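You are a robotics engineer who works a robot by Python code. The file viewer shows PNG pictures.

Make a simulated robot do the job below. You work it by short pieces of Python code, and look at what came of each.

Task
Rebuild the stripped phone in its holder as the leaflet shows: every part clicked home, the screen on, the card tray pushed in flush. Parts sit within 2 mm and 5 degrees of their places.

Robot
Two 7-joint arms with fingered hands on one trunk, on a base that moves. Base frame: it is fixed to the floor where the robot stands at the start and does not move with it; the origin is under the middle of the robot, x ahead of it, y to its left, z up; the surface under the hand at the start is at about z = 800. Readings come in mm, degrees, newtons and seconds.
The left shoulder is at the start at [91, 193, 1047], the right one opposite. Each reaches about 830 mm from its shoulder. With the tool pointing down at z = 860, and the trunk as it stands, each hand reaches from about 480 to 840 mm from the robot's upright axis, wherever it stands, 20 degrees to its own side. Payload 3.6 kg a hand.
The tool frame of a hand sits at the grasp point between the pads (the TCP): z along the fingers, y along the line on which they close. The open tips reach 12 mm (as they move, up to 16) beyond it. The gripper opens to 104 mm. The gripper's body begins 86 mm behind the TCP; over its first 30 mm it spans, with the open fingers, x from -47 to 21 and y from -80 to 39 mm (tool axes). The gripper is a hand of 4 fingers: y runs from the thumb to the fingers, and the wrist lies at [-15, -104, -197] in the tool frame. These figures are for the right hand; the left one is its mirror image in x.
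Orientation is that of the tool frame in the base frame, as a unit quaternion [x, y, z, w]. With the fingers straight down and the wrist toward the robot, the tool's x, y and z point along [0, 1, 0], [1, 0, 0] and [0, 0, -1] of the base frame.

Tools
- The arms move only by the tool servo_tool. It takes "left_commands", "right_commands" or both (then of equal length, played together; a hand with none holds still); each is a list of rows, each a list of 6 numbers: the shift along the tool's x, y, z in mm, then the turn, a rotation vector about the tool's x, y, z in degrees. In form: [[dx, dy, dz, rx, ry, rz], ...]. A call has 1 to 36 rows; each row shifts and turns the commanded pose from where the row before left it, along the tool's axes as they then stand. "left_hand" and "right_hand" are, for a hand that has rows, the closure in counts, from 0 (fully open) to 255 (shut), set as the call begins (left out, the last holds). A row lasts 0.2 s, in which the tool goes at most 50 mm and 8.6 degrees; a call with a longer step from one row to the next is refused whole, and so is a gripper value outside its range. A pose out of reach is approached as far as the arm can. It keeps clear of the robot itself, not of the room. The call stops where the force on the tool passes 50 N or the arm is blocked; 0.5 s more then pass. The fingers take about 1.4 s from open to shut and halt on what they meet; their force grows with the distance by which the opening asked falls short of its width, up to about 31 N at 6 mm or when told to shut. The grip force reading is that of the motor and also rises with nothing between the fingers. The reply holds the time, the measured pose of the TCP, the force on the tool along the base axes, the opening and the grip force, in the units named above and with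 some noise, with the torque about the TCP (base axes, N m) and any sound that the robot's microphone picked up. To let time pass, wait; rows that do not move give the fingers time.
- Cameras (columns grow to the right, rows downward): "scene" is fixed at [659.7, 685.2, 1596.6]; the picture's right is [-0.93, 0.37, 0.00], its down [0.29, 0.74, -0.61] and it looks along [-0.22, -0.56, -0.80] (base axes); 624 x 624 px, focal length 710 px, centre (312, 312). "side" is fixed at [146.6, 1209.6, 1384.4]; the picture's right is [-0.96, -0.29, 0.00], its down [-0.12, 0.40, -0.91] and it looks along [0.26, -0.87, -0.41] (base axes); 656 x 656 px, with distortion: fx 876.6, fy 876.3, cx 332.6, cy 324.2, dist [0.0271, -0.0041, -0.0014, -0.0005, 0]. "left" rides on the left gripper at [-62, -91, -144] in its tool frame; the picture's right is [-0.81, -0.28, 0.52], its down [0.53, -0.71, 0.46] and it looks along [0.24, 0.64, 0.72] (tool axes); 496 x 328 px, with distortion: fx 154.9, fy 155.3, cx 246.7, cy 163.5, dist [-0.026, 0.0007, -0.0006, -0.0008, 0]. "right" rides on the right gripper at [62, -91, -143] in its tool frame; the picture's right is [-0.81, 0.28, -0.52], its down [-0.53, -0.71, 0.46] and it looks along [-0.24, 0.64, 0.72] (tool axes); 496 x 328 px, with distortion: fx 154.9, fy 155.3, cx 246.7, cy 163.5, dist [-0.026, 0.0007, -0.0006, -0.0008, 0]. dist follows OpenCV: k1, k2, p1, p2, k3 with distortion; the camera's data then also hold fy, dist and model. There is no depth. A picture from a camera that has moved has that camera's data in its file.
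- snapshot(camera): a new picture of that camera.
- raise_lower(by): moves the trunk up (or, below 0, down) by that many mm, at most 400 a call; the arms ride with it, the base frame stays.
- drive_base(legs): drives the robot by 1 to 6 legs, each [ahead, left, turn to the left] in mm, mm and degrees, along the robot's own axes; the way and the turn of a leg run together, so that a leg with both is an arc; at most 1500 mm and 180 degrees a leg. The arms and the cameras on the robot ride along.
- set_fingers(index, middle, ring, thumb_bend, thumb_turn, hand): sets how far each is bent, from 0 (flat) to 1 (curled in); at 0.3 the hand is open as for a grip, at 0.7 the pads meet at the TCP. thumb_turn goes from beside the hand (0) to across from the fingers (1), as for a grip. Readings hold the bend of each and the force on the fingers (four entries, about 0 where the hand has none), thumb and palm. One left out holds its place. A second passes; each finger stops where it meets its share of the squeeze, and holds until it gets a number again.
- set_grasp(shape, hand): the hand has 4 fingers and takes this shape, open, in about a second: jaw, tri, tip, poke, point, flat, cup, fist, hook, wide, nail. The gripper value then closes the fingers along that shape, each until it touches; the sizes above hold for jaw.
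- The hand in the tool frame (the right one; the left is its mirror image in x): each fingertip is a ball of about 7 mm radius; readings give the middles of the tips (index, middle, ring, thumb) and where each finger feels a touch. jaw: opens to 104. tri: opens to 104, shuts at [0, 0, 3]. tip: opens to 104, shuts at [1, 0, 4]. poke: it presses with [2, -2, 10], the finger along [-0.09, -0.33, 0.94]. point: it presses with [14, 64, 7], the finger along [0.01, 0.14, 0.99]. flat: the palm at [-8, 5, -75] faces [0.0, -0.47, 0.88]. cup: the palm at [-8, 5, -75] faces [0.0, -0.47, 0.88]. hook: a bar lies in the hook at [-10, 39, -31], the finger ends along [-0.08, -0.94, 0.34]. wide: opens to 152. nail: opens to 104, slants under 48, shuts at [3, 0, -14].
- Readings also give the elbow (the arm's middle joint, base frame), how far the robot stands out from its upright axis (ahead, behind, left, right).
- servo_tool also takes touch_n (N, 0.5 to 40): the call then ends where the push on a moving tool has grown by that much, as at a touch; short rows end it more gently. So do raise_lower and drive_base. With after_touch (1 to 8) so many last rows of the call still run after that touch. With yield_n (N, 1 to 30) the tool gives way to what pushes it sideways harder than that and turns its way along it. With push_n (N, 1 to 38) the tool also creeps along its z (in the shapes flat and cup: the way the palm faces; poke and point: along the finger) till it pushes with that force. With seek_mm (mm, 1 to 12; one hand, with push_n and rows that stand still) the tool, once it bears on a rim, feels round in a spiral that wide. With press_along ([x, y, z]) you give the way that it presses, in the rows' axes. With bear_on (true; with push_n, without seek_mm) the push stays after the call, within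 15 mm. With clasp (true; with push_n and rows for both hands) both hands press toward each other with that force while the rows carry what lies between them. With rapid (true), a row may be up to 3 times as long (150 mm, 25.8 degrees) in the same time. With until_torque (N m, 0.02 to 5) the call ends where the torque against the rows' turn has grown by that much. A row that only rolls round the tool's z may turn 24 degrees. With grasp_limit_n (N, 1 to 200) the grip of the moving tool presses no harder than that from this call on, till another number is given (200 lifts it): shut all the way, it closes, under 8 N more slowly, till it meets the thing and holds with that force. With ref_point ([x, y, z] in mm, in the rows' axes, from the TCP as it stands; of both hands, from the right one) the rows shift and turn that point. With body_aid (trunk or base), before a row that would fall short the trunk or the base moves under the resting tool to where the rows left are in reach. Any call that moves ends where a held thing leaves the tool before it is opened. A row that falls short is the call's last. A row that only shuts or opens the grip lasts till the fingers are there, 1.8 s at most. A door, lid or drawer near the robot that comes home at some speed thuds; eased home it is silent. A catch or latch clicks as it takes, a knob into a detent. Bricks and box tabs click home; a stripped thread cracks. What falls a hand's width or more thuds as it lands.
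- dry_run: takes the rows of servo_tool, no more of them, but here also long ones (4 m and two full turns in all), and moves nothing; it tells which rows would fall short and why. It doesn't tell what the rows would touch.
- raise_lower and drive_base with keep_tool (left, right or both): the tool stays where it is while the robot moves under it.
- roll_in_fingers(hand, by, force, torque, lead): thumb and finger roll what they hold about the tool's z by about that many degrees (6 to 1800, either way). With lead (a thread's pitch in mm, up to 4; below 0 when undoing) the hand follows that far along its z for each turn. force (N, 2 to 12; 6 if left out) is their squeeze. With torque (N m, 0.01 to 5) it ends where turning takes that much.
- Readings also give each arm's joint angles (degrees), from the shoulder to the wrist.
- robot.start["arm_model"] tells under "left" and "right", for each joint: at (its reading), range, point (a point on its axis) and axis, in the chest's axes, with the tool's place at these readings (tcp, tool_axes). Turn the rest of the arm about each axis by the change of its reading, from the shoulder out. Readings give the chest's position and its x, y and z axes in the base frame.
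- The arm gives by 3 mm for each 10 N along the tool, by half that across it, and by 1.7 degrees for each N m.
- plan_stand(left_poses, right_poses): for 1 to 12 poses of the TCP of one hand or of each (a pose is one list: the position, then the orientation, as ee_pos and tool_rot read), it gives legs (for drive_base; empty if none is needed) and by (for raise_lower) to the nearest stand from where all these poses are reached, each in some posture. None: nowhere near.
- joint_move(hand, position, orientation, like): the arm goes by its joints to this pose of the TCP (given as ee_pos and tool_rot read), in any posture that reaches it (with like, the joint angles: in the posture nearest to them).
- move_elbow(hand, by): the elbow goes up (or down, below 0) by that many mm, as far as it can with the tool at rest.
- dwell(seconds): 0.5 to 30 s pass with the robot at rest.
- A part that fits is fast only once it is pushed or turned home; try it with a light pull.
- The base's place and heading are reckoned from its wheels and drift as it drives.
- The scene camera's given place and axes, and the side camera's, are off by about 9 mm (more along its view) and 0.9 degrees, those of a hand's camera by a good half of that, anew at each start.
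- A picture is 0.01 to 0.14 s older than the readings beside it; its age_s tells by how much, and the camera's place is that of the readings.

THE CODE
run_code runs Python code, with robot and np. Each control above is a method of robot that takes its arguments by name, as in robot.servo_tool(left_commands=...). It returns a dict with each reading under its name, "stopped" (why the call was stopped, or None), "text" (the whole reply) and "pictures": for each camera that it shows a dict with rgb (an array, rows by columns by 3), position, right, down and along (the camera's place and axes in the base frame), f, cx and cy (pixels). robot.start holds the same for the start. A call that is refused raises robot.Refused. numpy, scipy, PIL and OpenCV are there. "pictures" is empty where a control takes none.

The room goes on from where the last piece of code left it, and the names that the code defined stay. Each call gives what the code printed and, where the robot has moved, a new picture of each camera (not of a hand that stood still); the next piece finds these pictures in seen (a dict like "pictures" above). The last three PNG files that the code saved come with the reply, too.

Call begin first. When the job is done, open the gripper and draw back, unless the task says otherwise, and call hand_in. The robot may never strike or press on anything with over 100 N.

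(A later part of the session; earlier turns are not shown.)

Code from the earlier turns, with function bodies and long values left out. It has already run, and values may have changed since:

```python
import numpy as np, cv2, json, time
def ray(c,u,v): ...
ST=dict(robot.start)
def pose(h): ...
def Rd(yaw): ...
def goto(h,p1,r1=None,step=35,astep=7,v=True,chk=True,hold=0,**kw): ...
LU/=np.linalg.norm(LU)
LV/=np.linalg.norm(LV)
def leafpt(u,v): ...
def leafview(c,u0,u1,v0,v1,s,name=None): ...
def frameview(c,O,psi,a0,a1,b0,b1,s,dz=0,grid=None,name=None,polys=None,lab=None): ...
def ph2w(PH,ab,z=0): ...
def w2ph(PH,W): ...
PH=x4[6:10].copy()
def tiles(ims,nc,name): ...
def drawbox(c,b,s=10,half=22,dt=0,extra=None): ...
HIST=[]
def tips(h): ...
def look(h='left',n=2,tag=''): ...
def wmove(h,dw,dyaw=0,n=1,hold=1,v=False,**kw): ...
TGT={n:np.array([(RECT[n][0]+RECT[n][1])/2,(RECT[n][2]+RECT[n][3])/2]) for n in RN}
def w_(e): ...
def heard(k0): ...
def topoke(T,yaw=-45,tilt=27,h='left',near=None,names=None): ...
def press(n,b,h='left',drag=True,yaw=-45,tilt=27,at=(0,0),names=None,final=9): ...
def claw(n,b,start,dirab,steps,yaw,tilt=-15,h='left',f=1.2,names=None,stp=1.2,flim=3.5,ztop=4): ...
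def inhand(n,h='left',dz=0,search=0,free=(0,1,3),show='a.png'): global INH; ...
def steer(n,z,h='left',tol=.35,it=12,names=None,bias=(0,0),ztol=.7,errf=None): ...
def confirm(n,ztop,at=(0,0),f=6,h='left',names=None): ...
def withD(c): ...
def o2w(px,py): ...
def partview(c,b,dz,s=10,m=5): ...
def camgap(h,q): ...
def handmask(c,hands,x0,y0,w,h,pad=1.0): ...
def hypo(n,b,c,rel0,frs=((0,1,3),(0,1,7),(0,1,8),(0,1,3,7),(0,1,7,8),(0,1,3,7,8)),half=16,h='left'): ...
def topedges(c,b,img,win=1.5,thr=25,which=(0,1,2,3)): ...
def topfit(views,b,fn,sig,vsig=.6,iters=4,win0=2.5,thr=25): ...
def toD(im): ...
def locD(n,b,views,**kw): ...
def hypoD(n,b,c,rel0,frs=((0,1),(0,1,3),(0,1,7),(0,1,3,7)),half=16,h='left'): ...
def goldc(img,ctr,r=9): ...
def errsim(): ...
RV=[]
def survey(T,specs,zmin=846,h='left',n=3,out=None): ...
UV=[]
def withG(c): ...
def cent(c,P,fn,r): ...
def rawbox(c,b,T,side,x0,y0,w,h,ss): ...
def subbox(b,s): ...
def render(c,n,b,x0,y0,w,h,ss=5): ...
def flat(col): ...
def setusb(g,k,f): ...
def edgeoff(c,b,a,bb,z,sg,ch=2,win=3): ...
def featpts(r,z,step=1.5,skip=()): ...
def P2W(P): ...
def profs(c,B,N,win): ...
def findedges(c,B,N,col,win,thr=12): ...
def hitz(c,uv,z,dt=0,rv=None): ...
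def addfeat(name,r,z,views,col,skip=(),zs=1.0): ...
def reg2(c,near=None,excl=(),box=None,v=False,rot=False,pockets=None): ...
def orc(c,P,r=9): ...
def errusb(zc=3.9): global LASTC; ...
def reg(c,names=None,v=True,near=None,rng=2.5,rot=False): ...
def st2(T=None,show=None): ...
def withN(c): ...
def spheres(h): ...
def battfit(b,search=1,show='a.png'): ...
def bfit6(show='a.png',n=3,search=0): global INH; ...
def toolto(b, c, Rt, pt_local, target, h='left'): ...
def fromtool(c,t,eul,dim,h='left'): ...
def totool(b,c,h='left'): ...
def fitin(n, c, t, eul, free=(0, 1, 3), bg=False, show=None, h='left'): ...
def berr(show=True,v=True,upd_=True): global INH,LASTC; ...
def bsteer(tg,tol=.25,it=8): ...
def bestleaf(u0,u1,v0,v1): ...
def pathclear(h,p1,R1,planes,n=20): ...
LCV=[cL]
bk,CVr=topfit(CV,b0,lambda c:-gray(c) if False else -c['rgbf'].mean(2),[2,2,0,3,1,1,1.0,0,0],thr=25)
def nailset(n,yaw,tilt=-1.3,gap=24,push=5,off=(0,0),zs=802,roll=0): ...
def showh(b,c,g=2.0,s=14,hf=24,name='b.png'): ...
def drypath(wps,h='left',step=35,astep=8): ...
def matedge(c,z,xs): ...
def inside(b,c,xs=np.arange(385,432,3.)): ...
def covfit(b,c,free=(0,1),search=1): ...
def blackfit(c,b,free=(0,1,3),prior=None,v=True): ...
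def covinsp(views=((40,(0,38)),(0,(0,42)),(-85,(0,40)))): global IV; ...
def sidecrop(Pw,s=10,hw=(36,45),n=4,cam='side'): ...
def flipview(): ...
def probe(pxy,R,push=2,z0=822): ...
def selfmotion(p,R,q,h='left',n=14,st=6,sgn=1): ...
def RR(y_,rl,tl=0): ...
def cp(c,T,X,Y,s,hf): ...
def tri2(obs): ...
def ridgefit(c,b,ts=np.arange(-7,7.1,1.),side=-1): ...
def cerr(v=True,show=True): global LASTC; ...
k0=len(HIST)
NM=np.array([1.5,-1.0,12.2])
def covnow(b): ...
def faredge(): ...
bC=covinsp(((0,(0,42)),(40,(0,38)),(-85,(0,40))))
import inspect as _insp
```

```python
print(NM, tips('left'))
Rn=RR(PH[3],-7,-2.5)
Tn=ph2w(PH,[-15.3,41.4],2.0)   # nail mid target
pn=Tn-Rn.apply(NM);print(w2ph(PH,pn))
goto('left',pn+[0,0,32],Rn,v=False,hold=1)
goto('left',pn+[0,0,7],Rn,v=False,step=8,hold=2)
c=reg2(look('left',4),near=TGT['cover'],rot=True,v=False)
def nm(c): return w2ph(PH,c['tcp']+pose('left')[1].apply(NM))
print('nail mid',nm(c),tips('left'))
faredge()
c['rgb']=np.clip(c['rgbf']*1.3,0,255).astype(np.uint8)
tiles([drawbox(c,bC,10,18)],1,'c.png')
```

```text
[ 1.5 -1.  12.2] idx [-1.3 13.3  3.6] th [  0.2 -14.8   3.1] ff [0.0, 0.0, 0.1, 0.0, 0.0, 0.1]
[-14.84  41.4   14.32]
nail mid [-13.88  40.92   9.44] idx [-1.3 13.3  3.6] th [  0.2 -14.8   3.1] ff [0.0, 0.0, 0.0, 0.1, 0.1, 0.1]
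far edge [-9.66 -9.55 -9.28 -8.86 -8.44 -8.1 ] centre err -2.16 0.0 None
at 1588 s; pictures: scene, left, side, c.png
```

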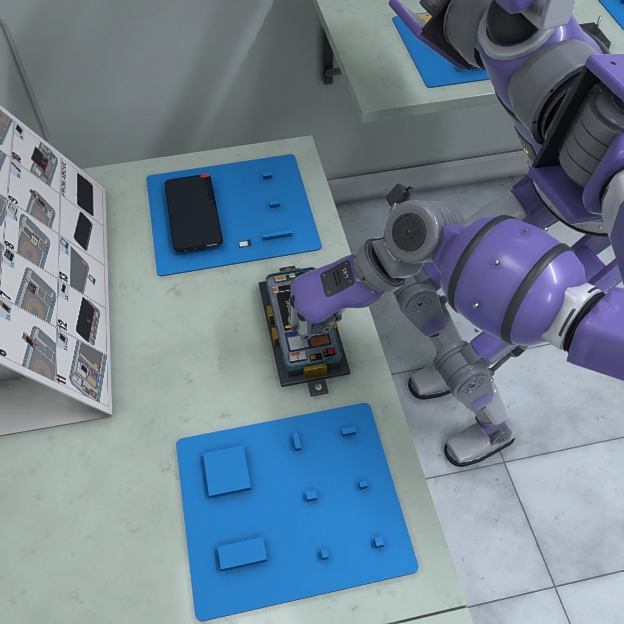

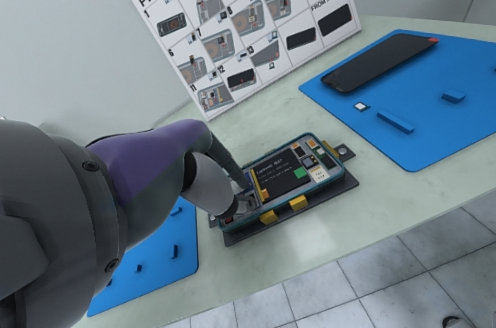

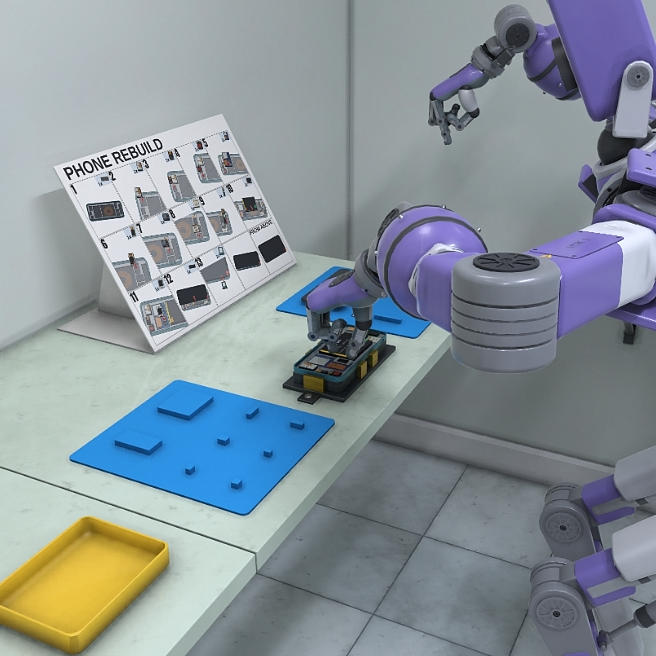

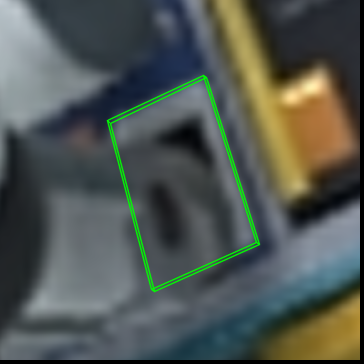

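```python
def nmnow():
    c=reg2(look('left',4),near=TGT['cover'],rot=True,v=False);return nm(c),c
e,c=nmnow();print(e)
wmove('left',w_([-15.3-e[0],41.4-e[1]])+[0,0,4.5-e[2]],n=3,hold=2)
e,c=nmnow();print(e,tips('left'));faredge()
tiles([drawbox(c,bC,10,18)],1,'c.png')
```

```text
[-13.93  40.9    9.53]
[-14.62  41.33   4.09] idx [-1.3 13.3  3.6] th [  0.2 -14.8   3.1] ff [0.0, 0.0, 0.0, 0.0, 0.0, 0.1]
far edge [-9.75 -9.6  -9.51 -9.48 -9.17 -8.79] centre err -2.56 0.0 None
at 1590 s; pictures: scene, left, side, c.png
```

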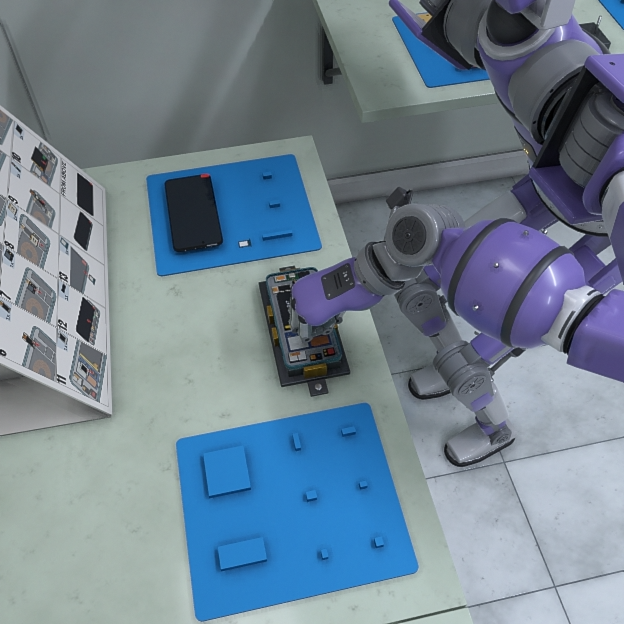

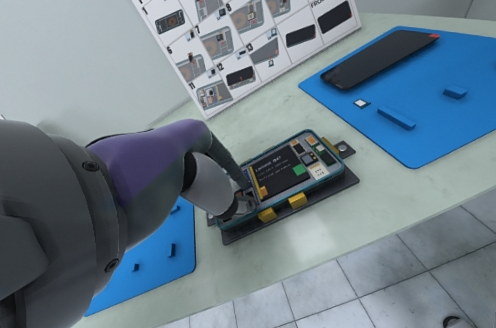

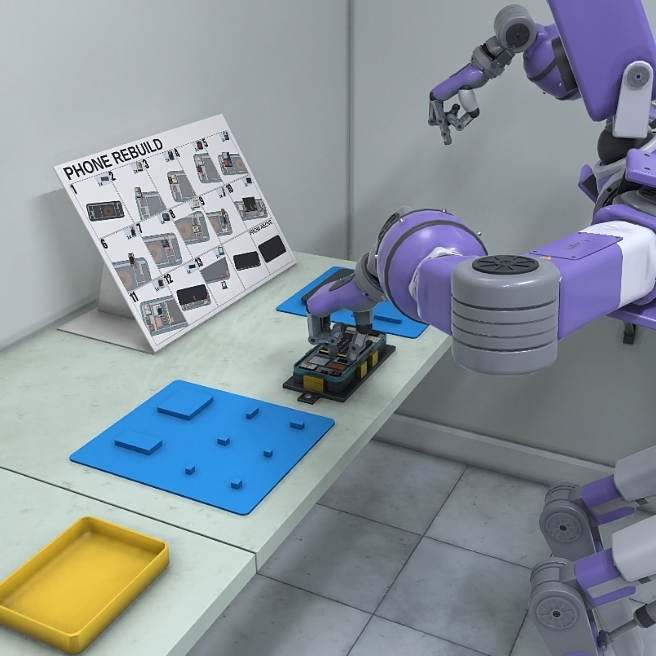

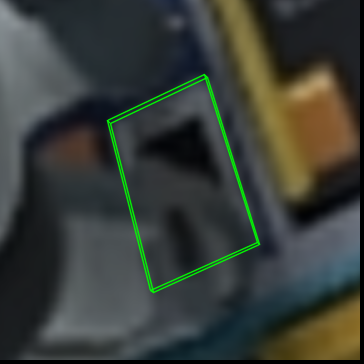

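```python
wmove('left',w_([-0.8,0]),n=1,hold=2)
e,c=nmnow();print(e,tips('left'))
r=wmove('left',np.array([0,0,-3.6]),n=9,hold=0,touch_n=0.7,v=True)
e,c=nmnow();print(e,tips('left'),ST.get('left_touch'));faredge()
tiles([drawbox(c,bC,10,18)],1,'c.png')
```

```text
[-15.68  40.73   4.38] idx [-1.3 13.3  3.6] th [  0.2 -14.8   3.1] ff [0.0, 0.0, 0.1, 0.0, 0.0, 0.0]
t=1592.7 pos=[457.4, 170.8, 839.7] F=[0.0, -0.1, 0.0] w=14.5 gf=0.0 STOP: stopped in row 9 (left hand): the force on the tool changed by as much as was asked; the commanded pose now li
[-15.65  40.8    1.75] idx [-1.3 13.3  3.6] th [  0.8 -14.6   2.2] ff [0.0, 0.1, 0.0, 0.1, 0.0, 0.1] None
far edge [-8.81 -8.88 -8.94 -8.82 -8.93 -8.91] centre err -2.06 0.0 None
at 1593 s; pictures: scene, side, c.png
```

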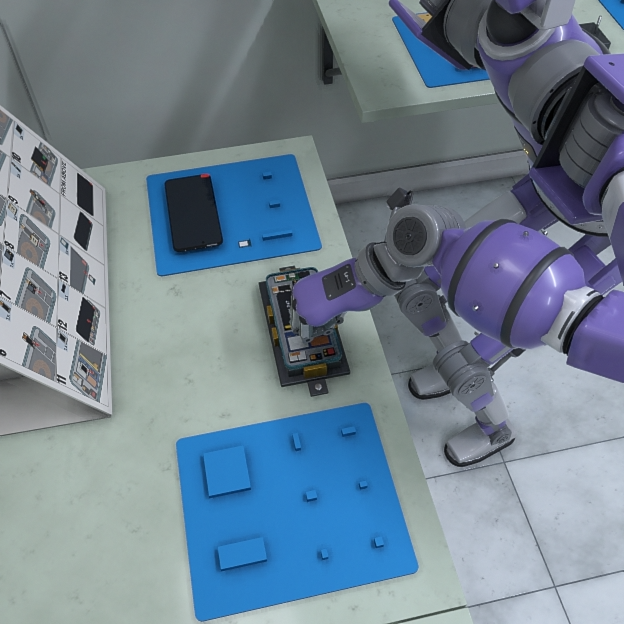

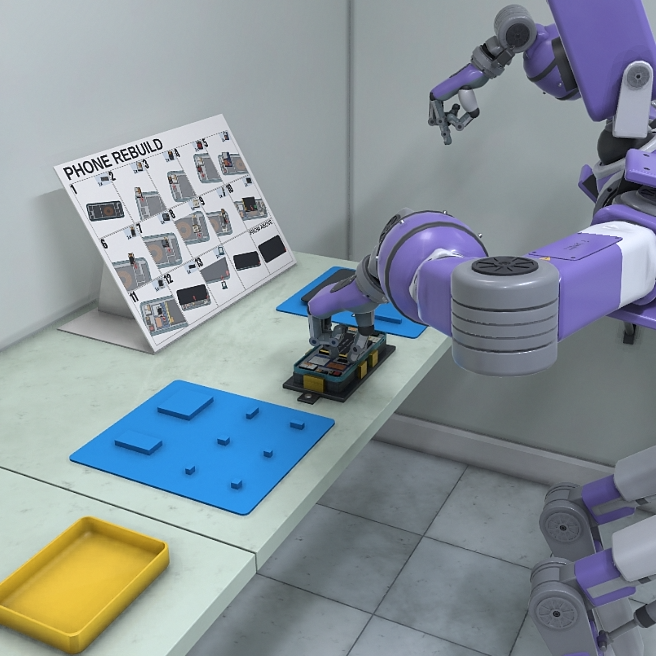

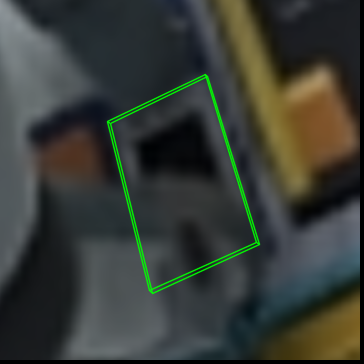

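```python
cs=[]
def ferr():
    m,c=faredge();cs.append(c);print('   nm',nm(c),tips('left'));return m-7.38+14.2
wmove('left',w_([1.3,0.3])+[0,0,-.3],n=2,hold=2);e=ferr()
for i in range(6):
    if e>-0.65: break
    wmove('left',w_([0.5,0.15]),n=1,hold=2);e=ferr()
tiles([drawbox(c,bC,10,18) for c in cs],4,'c.png')
```

```text
far edge [-7.3  -7.37 -7.42 -7.68 -7.59 -7.37] centre err -0.63 0.0 None
   nm [-14.45  41.48   1.28] idx [-1.3 13.3  3.6] th [  0.8 -14.6   2.2] ff [0.0, 0.1, 0.0, 0.1, 0.0, 0.1]
at 1594 s; pictures: scene, side, c.png
```

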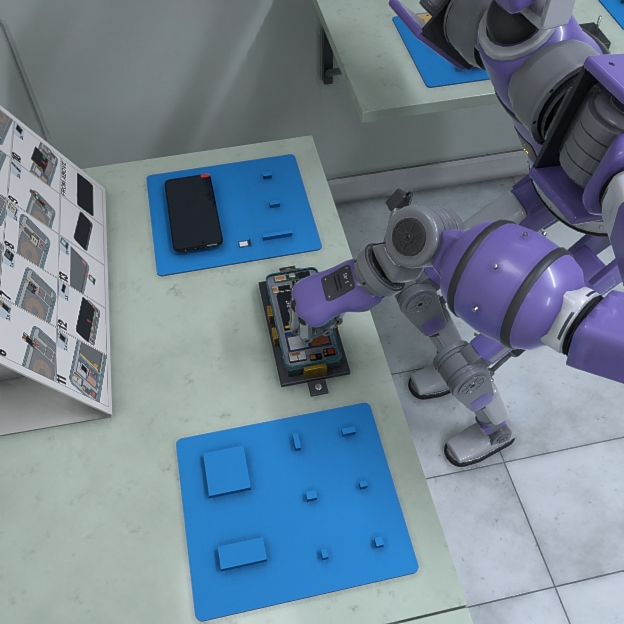

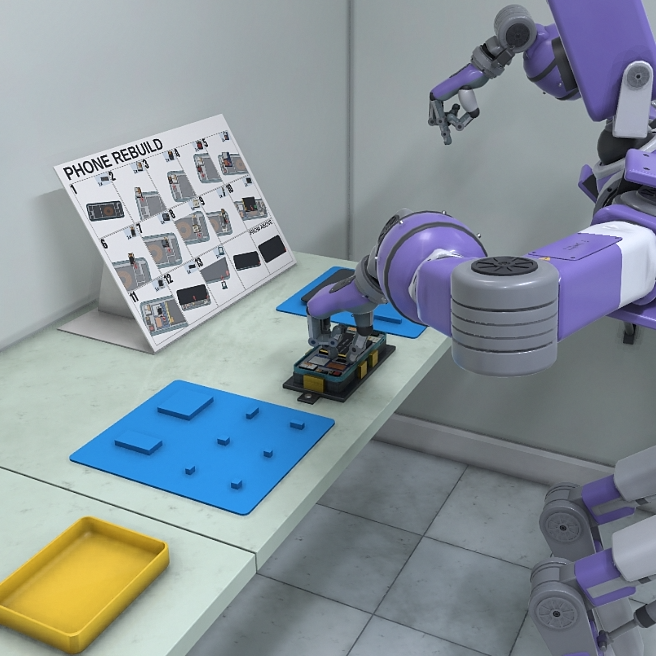

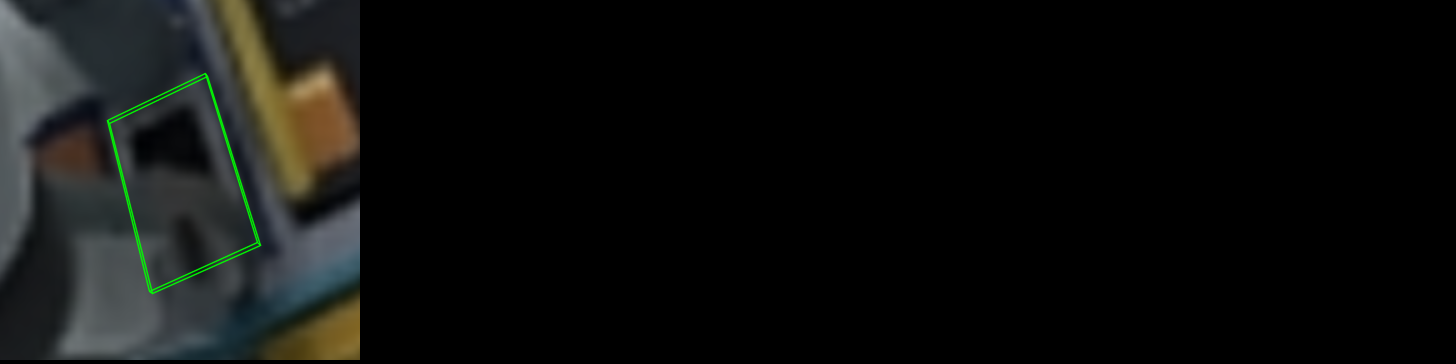

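```python
wmove('left',w_([0.3,0.2]),n=1,hold=2);e=ferr()
wmove('left',w_([-0.7,0])+[0,0,1.],n=2,hold=1);print(tips('left'))
wmove('left',np.array([0,0,7.]),n=3,hold=1);print(tips('left'))
wmove('left',np.array([0,0,28.]),n=2,hold=0)
bC=covinsp(((0,(0,42)),(40,(0,38)),(-85,(0,40))))
```

```text
far edge [-7.07 -7.17 -7.14 -7.42 -7.37 -7.22] centre err -0.41 0.0 None
   nm [-14.54  41.49   1.6 ] idx [-1.3 13.3  3.6] th [  0.1 -14.    2.6] ff [0.0, 0.0, 0.0, 0.0, 0.7, 0.0]
idx [-1.3 13.3  3.6] th [ -0.8 -14.7   3.3] ff [0.1, 0.1, 0.0, 0.1, 0.3, 0.0]
idx [-1.3 13.3  3.6] th [ -0.8 -14.7   3.3] ff [0.0, 0.1, 0.0, 0.0, 0.0, 0.0]
reg2 n 179 of 185 shift [ 0.48 -0.36  1.35] med 0.1
reg2 n 171 of 177 shift [ 0.78 -0.3   0.69] med 0.09
reg2 n 265 of 315 shift [ 0.67 -1.77  1.53] med 0.08
topfit [459.5  171.53 827.69 -10.37  14.76   9.78   0.75  -0.55   0.8 ] med 0.04 n 132 
 [[0.0, -0.0, 0.0], [-0.0, 0.0, 0.0], [0.0, -0.0, -0.0]]
err [-0.32 -0.35  2.01] yaw -1.36 [-0.55  0.8 ]
at 1605 s; pictures: scene, left, side, b.png
```

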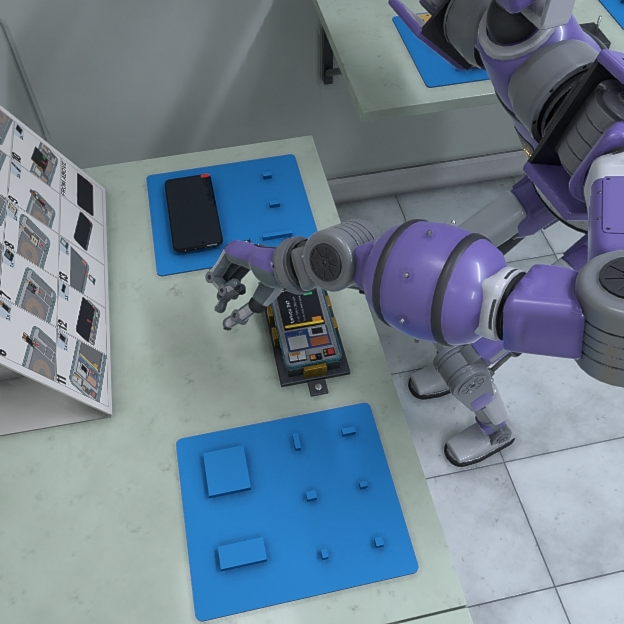

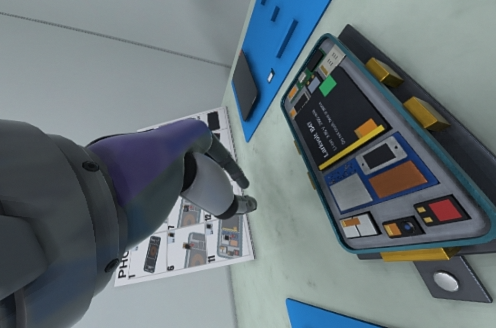

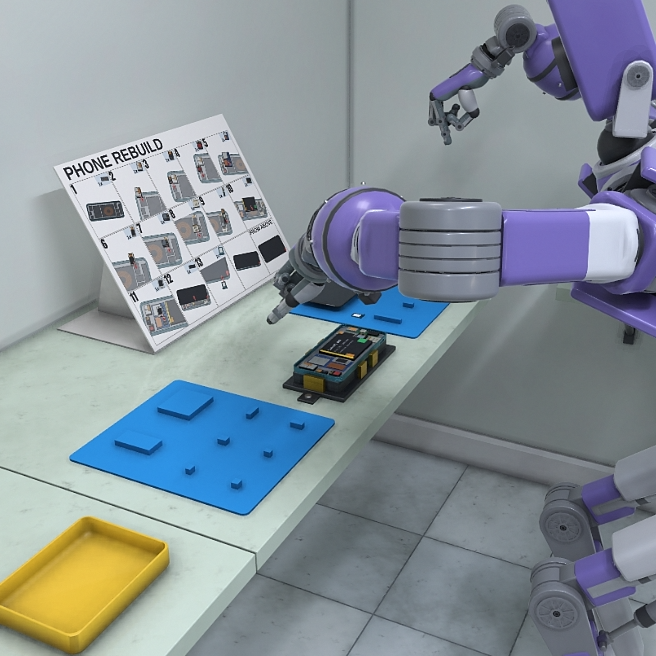

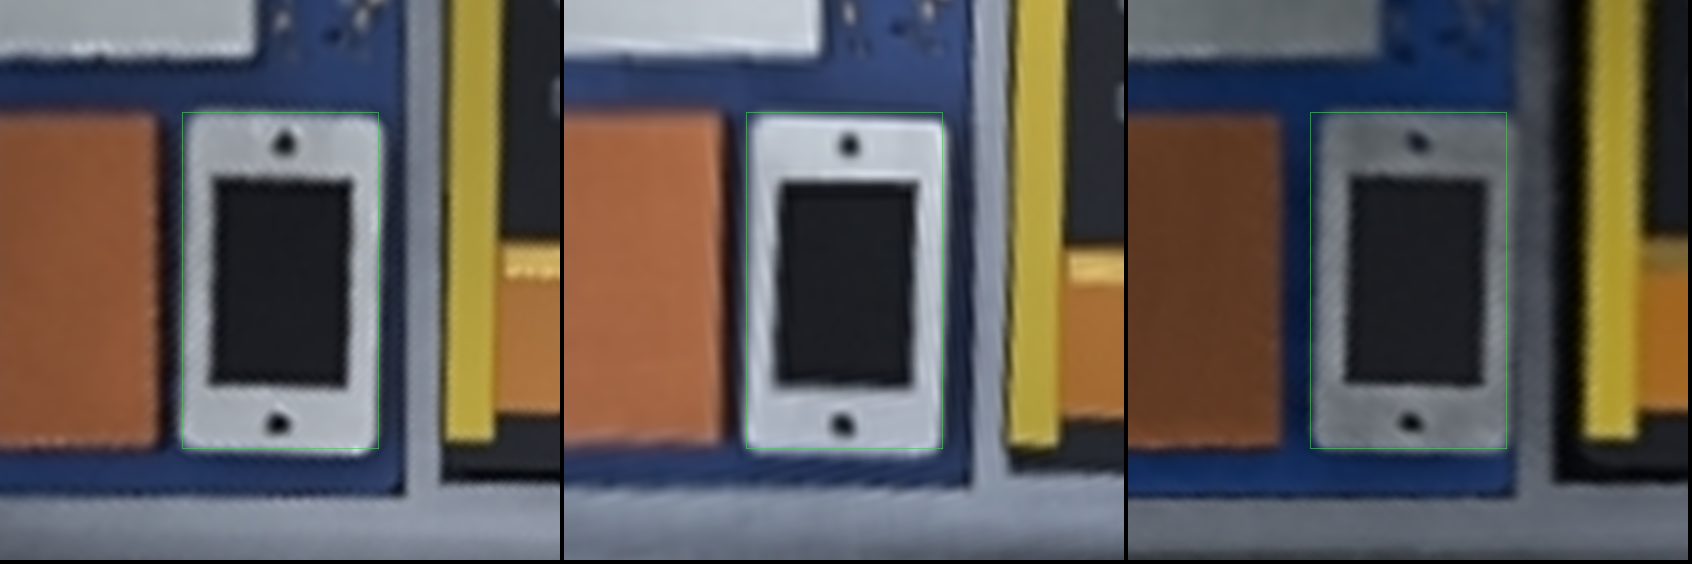

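```python
goto('left',ph2w(PH,[20,50],52),Rd(-40),v=False)
ok=press('cover',bC,drag=False,final=0)
```

```text
t=1615.4 pos=[469.3, 167.8, 839.5] F=[-0.7, 0.7, 0.7] w=0.0 gf=0.0 STOP: stopped in row 9 (left hand): the force on the tool changed by as much as was asked; the commanded pose now li | left_touch: [[-4.4, -10.7, 5.2], None, None, None] | heard: snap
   tip [ 0.46  0.13 -0.28] F [-0.8   0.58  0.7 ] 0.5 [[-4.4, -10.7, 5.2], None, None, None]
HEARD [(1615.4, 'snap')]
at 1617 s; pictures: scene, left, side
```

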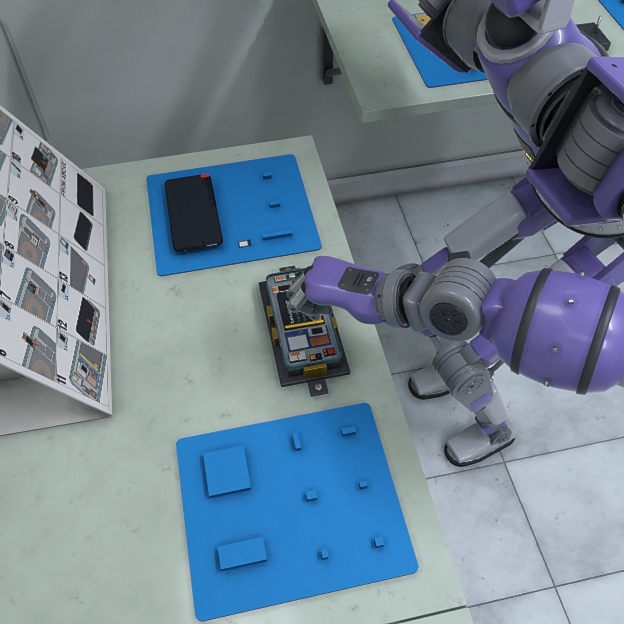

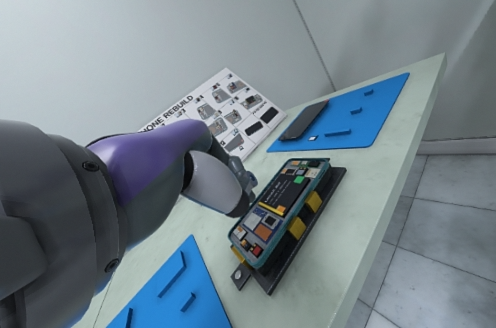

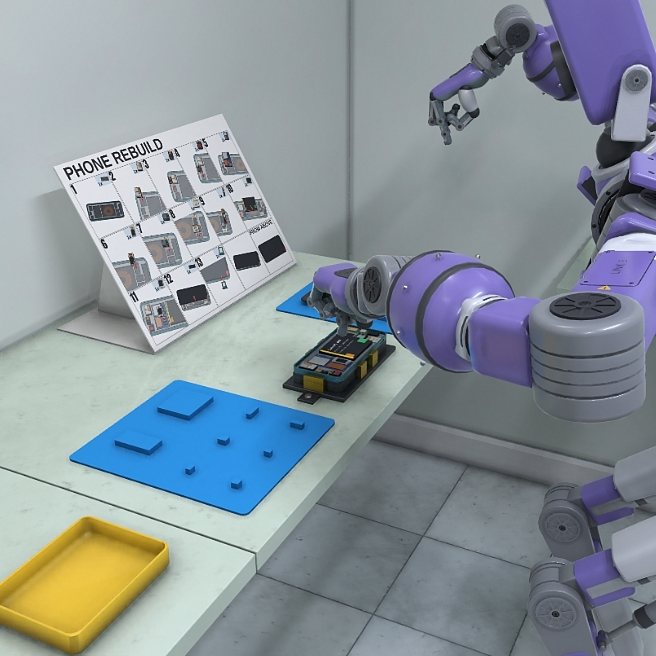

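```python
bC=covinsp(((0,(0,42)),(40,(0,38))))
print(len([1 for x in HIST if 'heard' in x[4]]),[ (round(x[4].get('time',0)),x[4]['heard']) for x in HIST if 'heard' in x[4]])
from PIL import Image
print(len(LCV),type(LCV[0]))
```

```text
reg2 n 180 of 187 shift [1.   0.07 1.18] med 0.09
reg2 n 172 of 175 shift [ 0.07 -0.16  1.77] med 0.09
topfit [459.72 171.68 827.66 -10.4   14.76   9.78   0.75  -0.66   1.27] med 0.04 n 91 
 [[0.0, -0.0, -0.0], [-0.0, 0.0, -0.0]]
err [-0.12 -0.16  1.99] yaw -1.39 [-0.66  1.27]
10 [(232, 'snap'), (334, 'snap'), (426, 'snap'), (524, 'snap'), (596, 'snap'), (660, 'snap'), (781, 'snap'), (941, 'snap'), (1076, 'snap'), (1615, 'snap')]
4 <class 'dict'>
at 1622 s; pictures: scene, left, side, b.png
```

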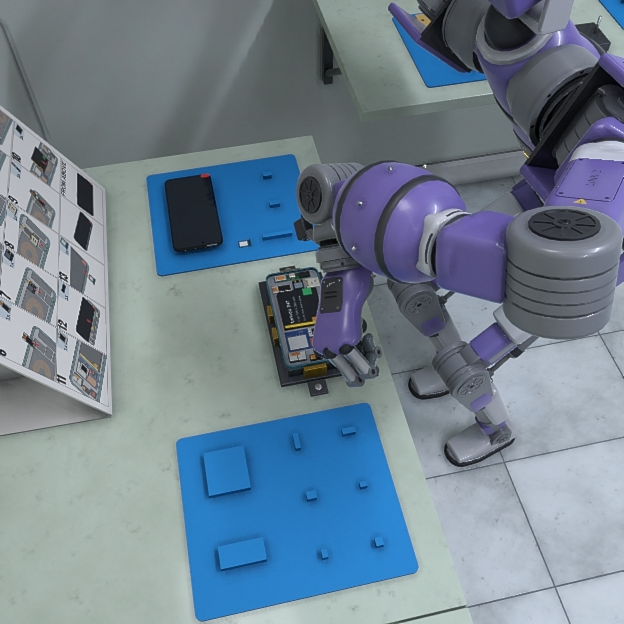

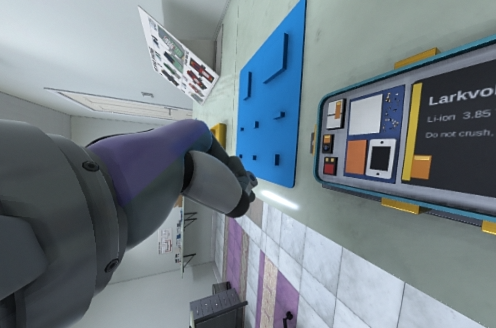

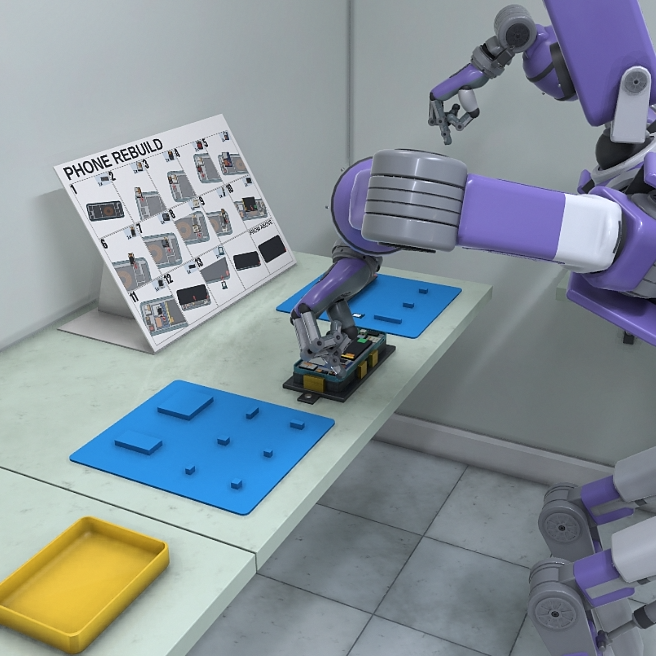

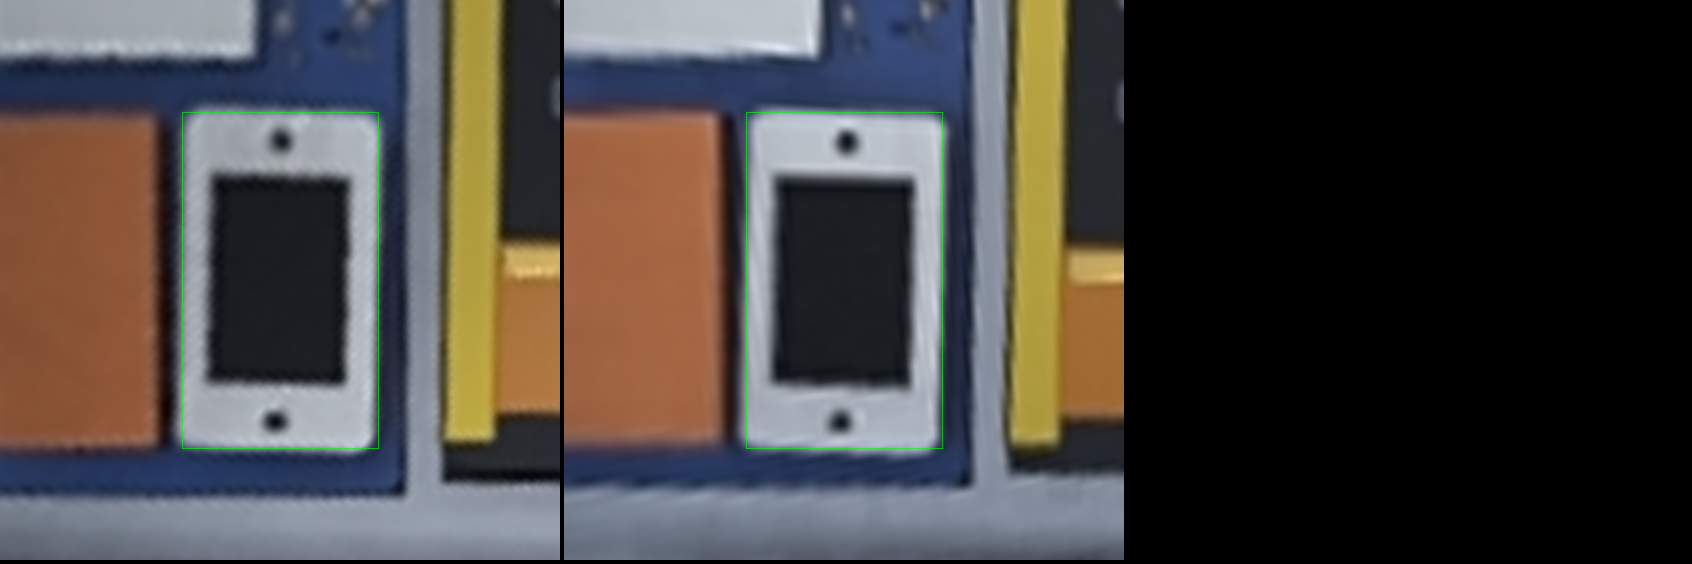

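```python
print(LU,LV)
for i,c in enumerate(LCV):
    # where the view axis hits the leaflet
    n=np.cross(LU,LV);o=leafpt(0,0);d=ray(c,(385,160)) if False else None
    print(i,c['position'].round(0),c['along'].round(2))
ims=[Image.fromarray(c['rgb']).resize((992,656),Image.LANCZOS) for c in LCV]
W=Image.new('RGB',(1984,1312))
for i,m in enumerate(ims): W.paste(m,((i%2)*992,(i//2)*656))
W.save('a.png')
```

```text
[-0.2  -0.98  0.  ] [-0.47  0.1  -0.88]
0 [662.  98. 910.] [ 0.43  0.9  -0.07]
1 [635.  10. 921.] [ 0.43  0.9  -0.06]
2 [615. -65. 924.] [ 0.43  0.9  -0.07]
3 [ 599. -148.  920.] [ 0.43  0.9  -0.06]
at 1622 s; pictures: a.png
```

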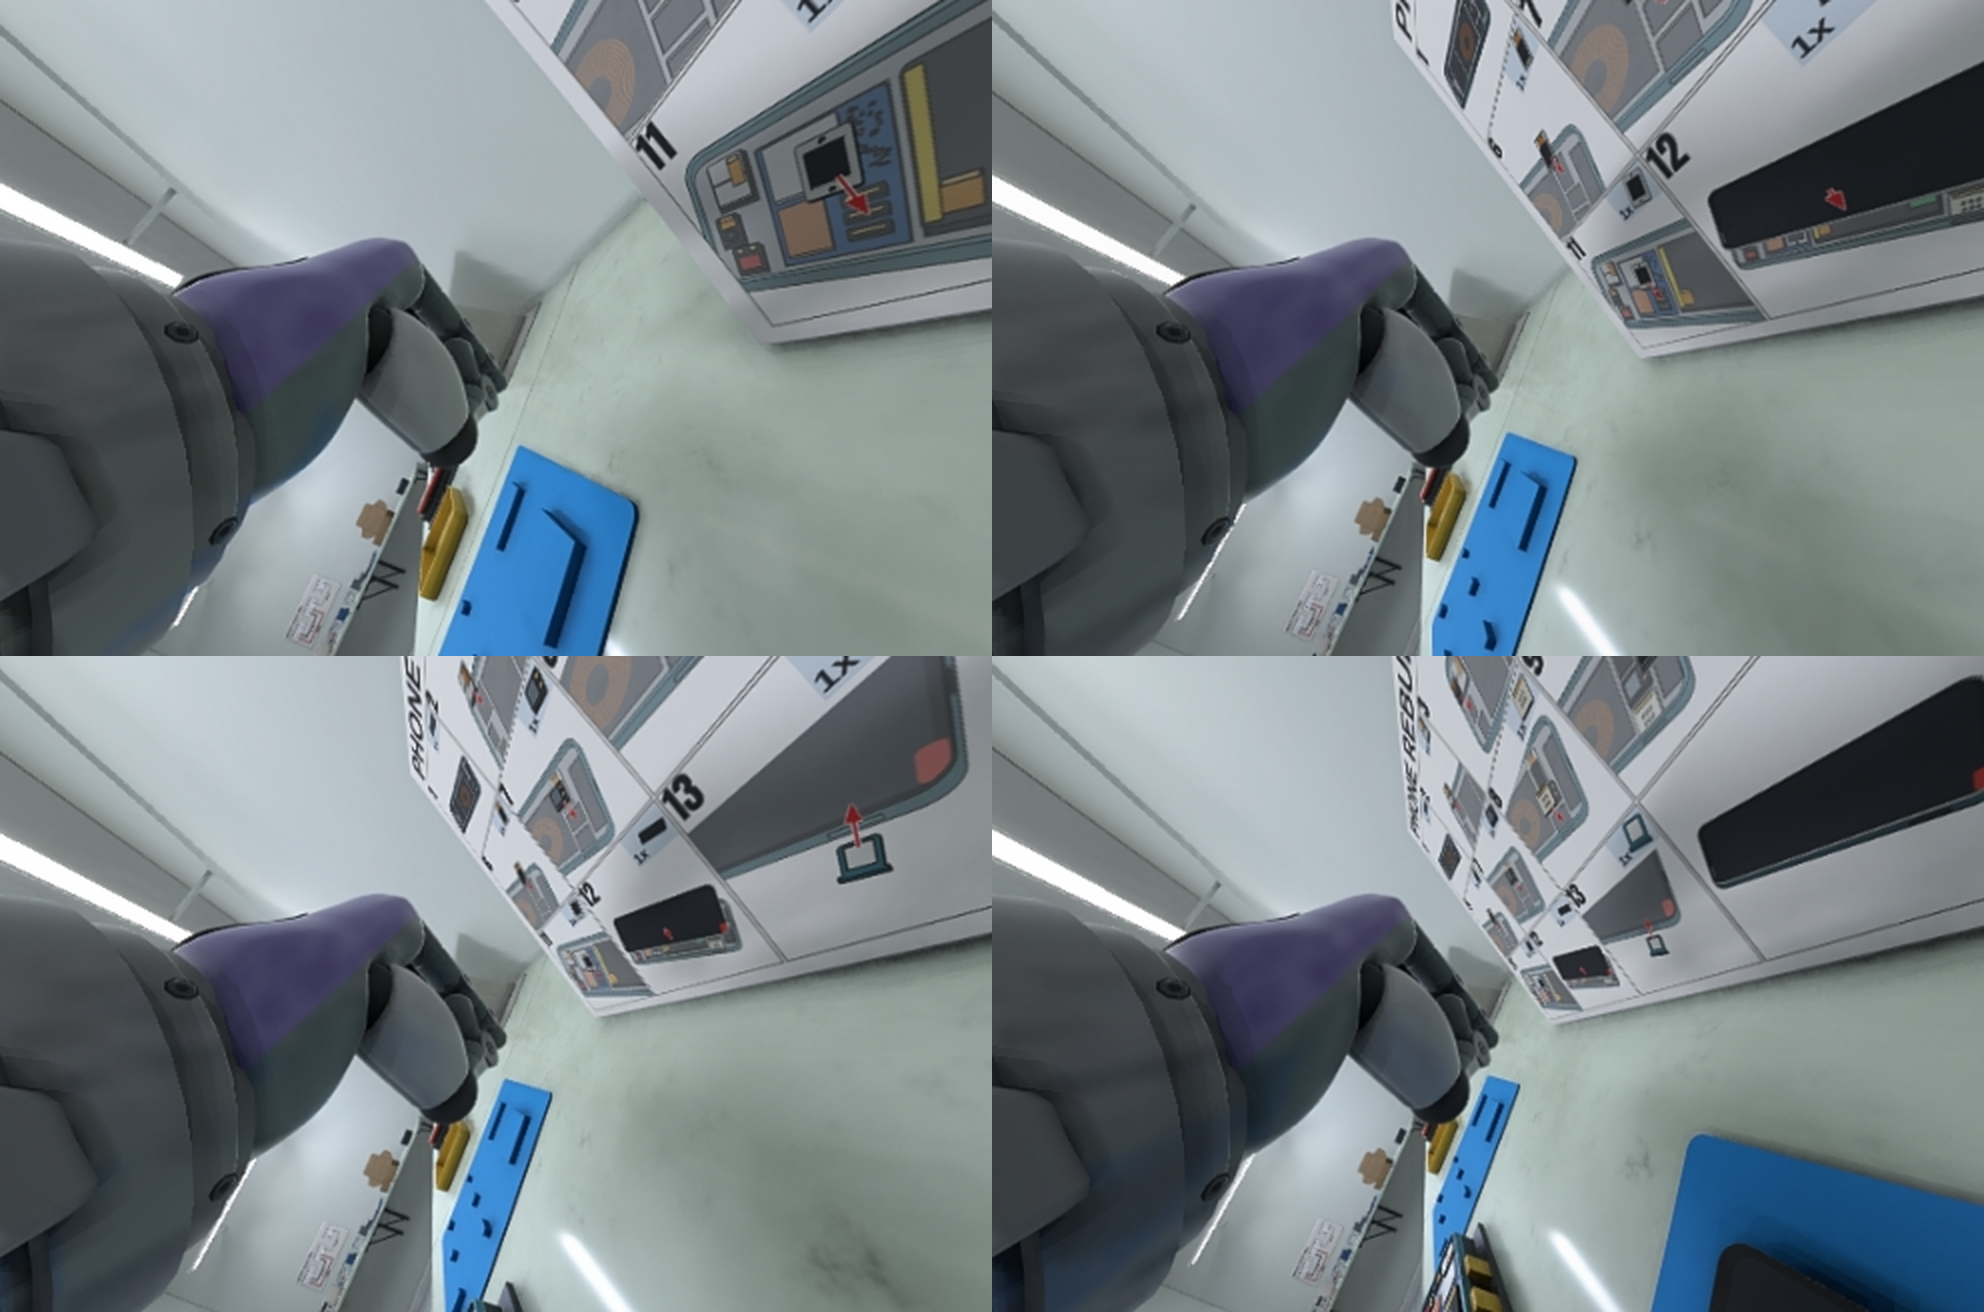

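```python
ims=[leafview(LCV[1],84,180,195,297,7),leafview(LCV[2],165,261,195,297,7),leafview(LCV[3],245,341,195,297,7)]
tiles(ims,3,'a.png')
```

```text
at 1622 s; pictures: none, as the robot has not moved
```

```python
print([m.shape for m in ims])
Image.fromarray(np.hstack(ims)).save('l.png')
```

```text
[(714, 672, 3), (714, 672, 3), (714, 672, 3)]
at 1622 s; pictures: none, as the robot has not moved
```

```python
tiles(ims,2,'a.png')
```

```text
at 1622 s; pictures: a.png
```

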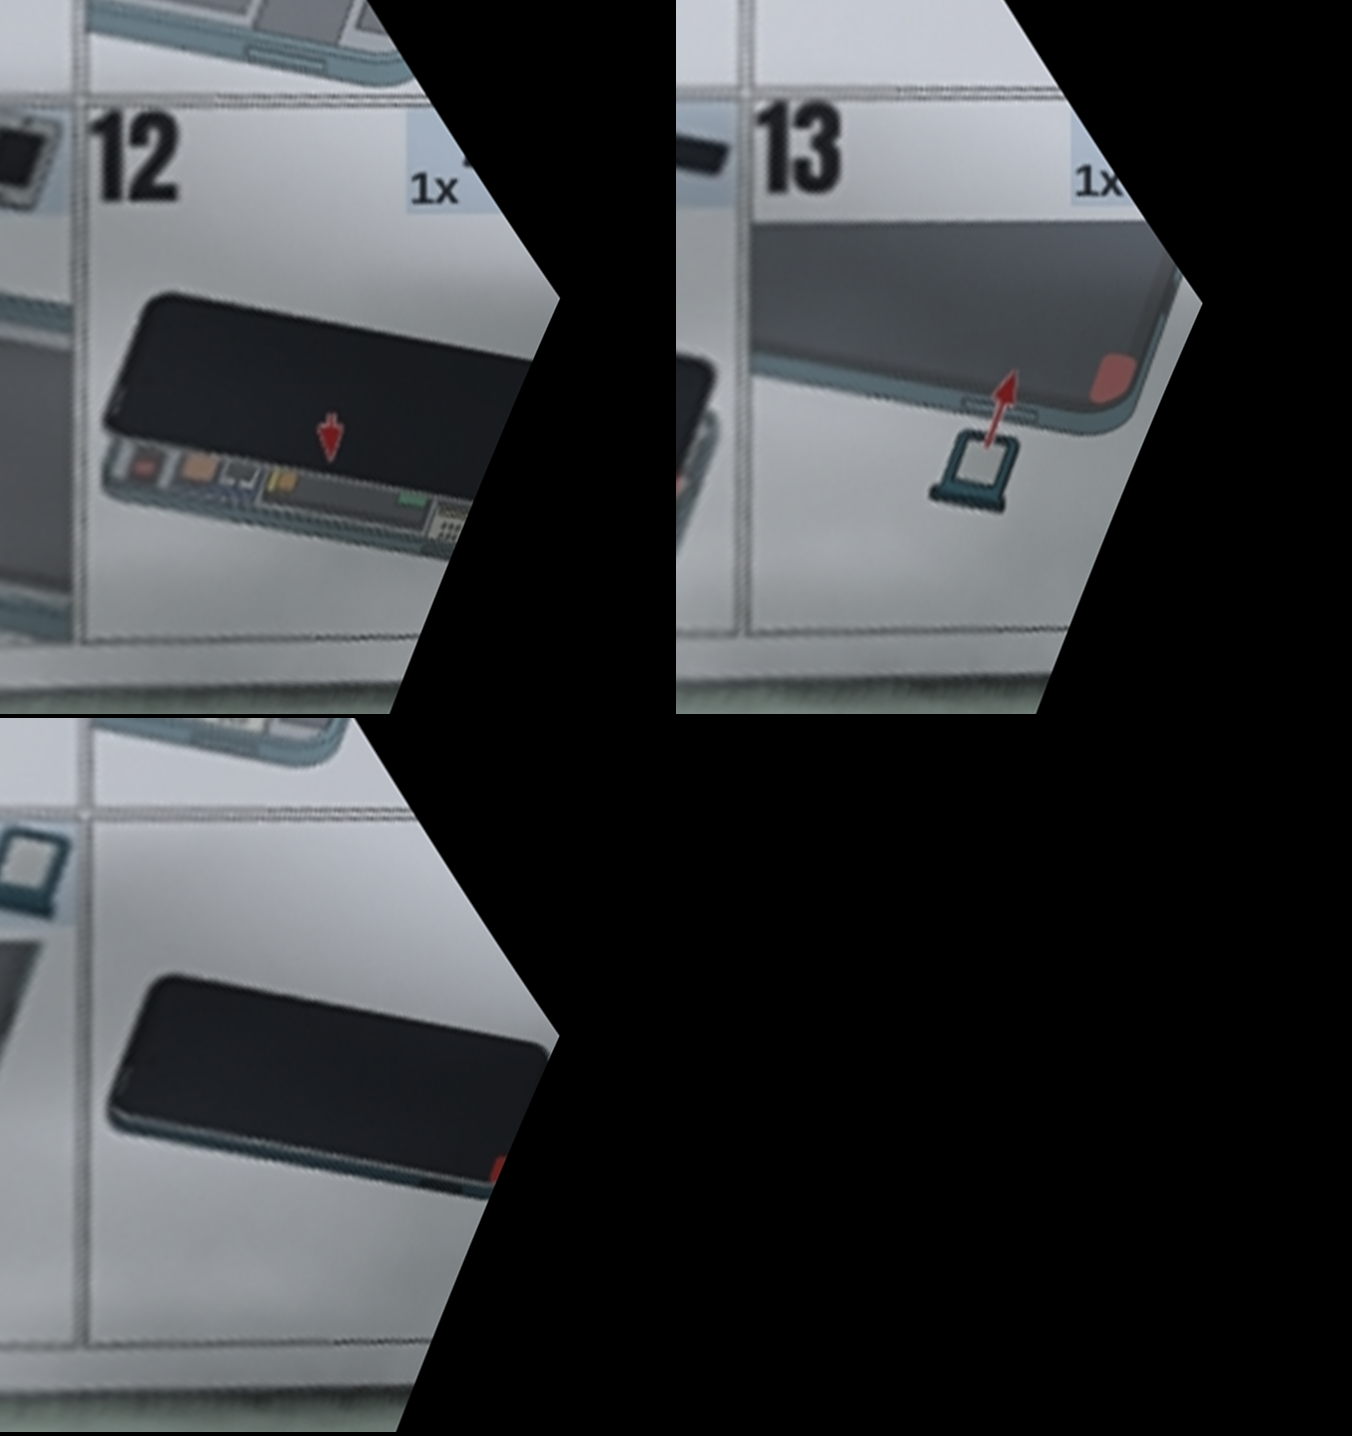

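```python
print(type(RV),type(UV))
vs=[v for v in (list(RV) if isinstance(RV,list) else [RV])]+[v for v in (list(UV) if isinstance(UV,list) else [UV])]+[CVr[3],CVr[4]]
print(len(vs),[v['position'].round().tolist() for v in vs])
tiles([frameview(c,[550,-123,814],-9,-50,50,-95,95,4,grid=10) for c in vs[:6]],2,'a.png')
```

```text
<class 'list'> <class 'list'>
13 [[413.0, -1.0, 933.0], [398.0, -48.0, 931.0], [419.0, -90.0, 932.0], [396.0, -188.0, 935.0], [377.0, -145.0, 931.0], [392.0, -99.0, 934.0], [435.0, 21.0, 963.0], [385.0, -15.0, 929.0], [392.0, -65.0, 925.0], [390.0, -23.0, 891.0], [498.0, 53.0, 1003.0], [384.0, -162.0, 922.0], [384.0, -119.0, 928.0]]
at 1622 s; pictures: a.png
```

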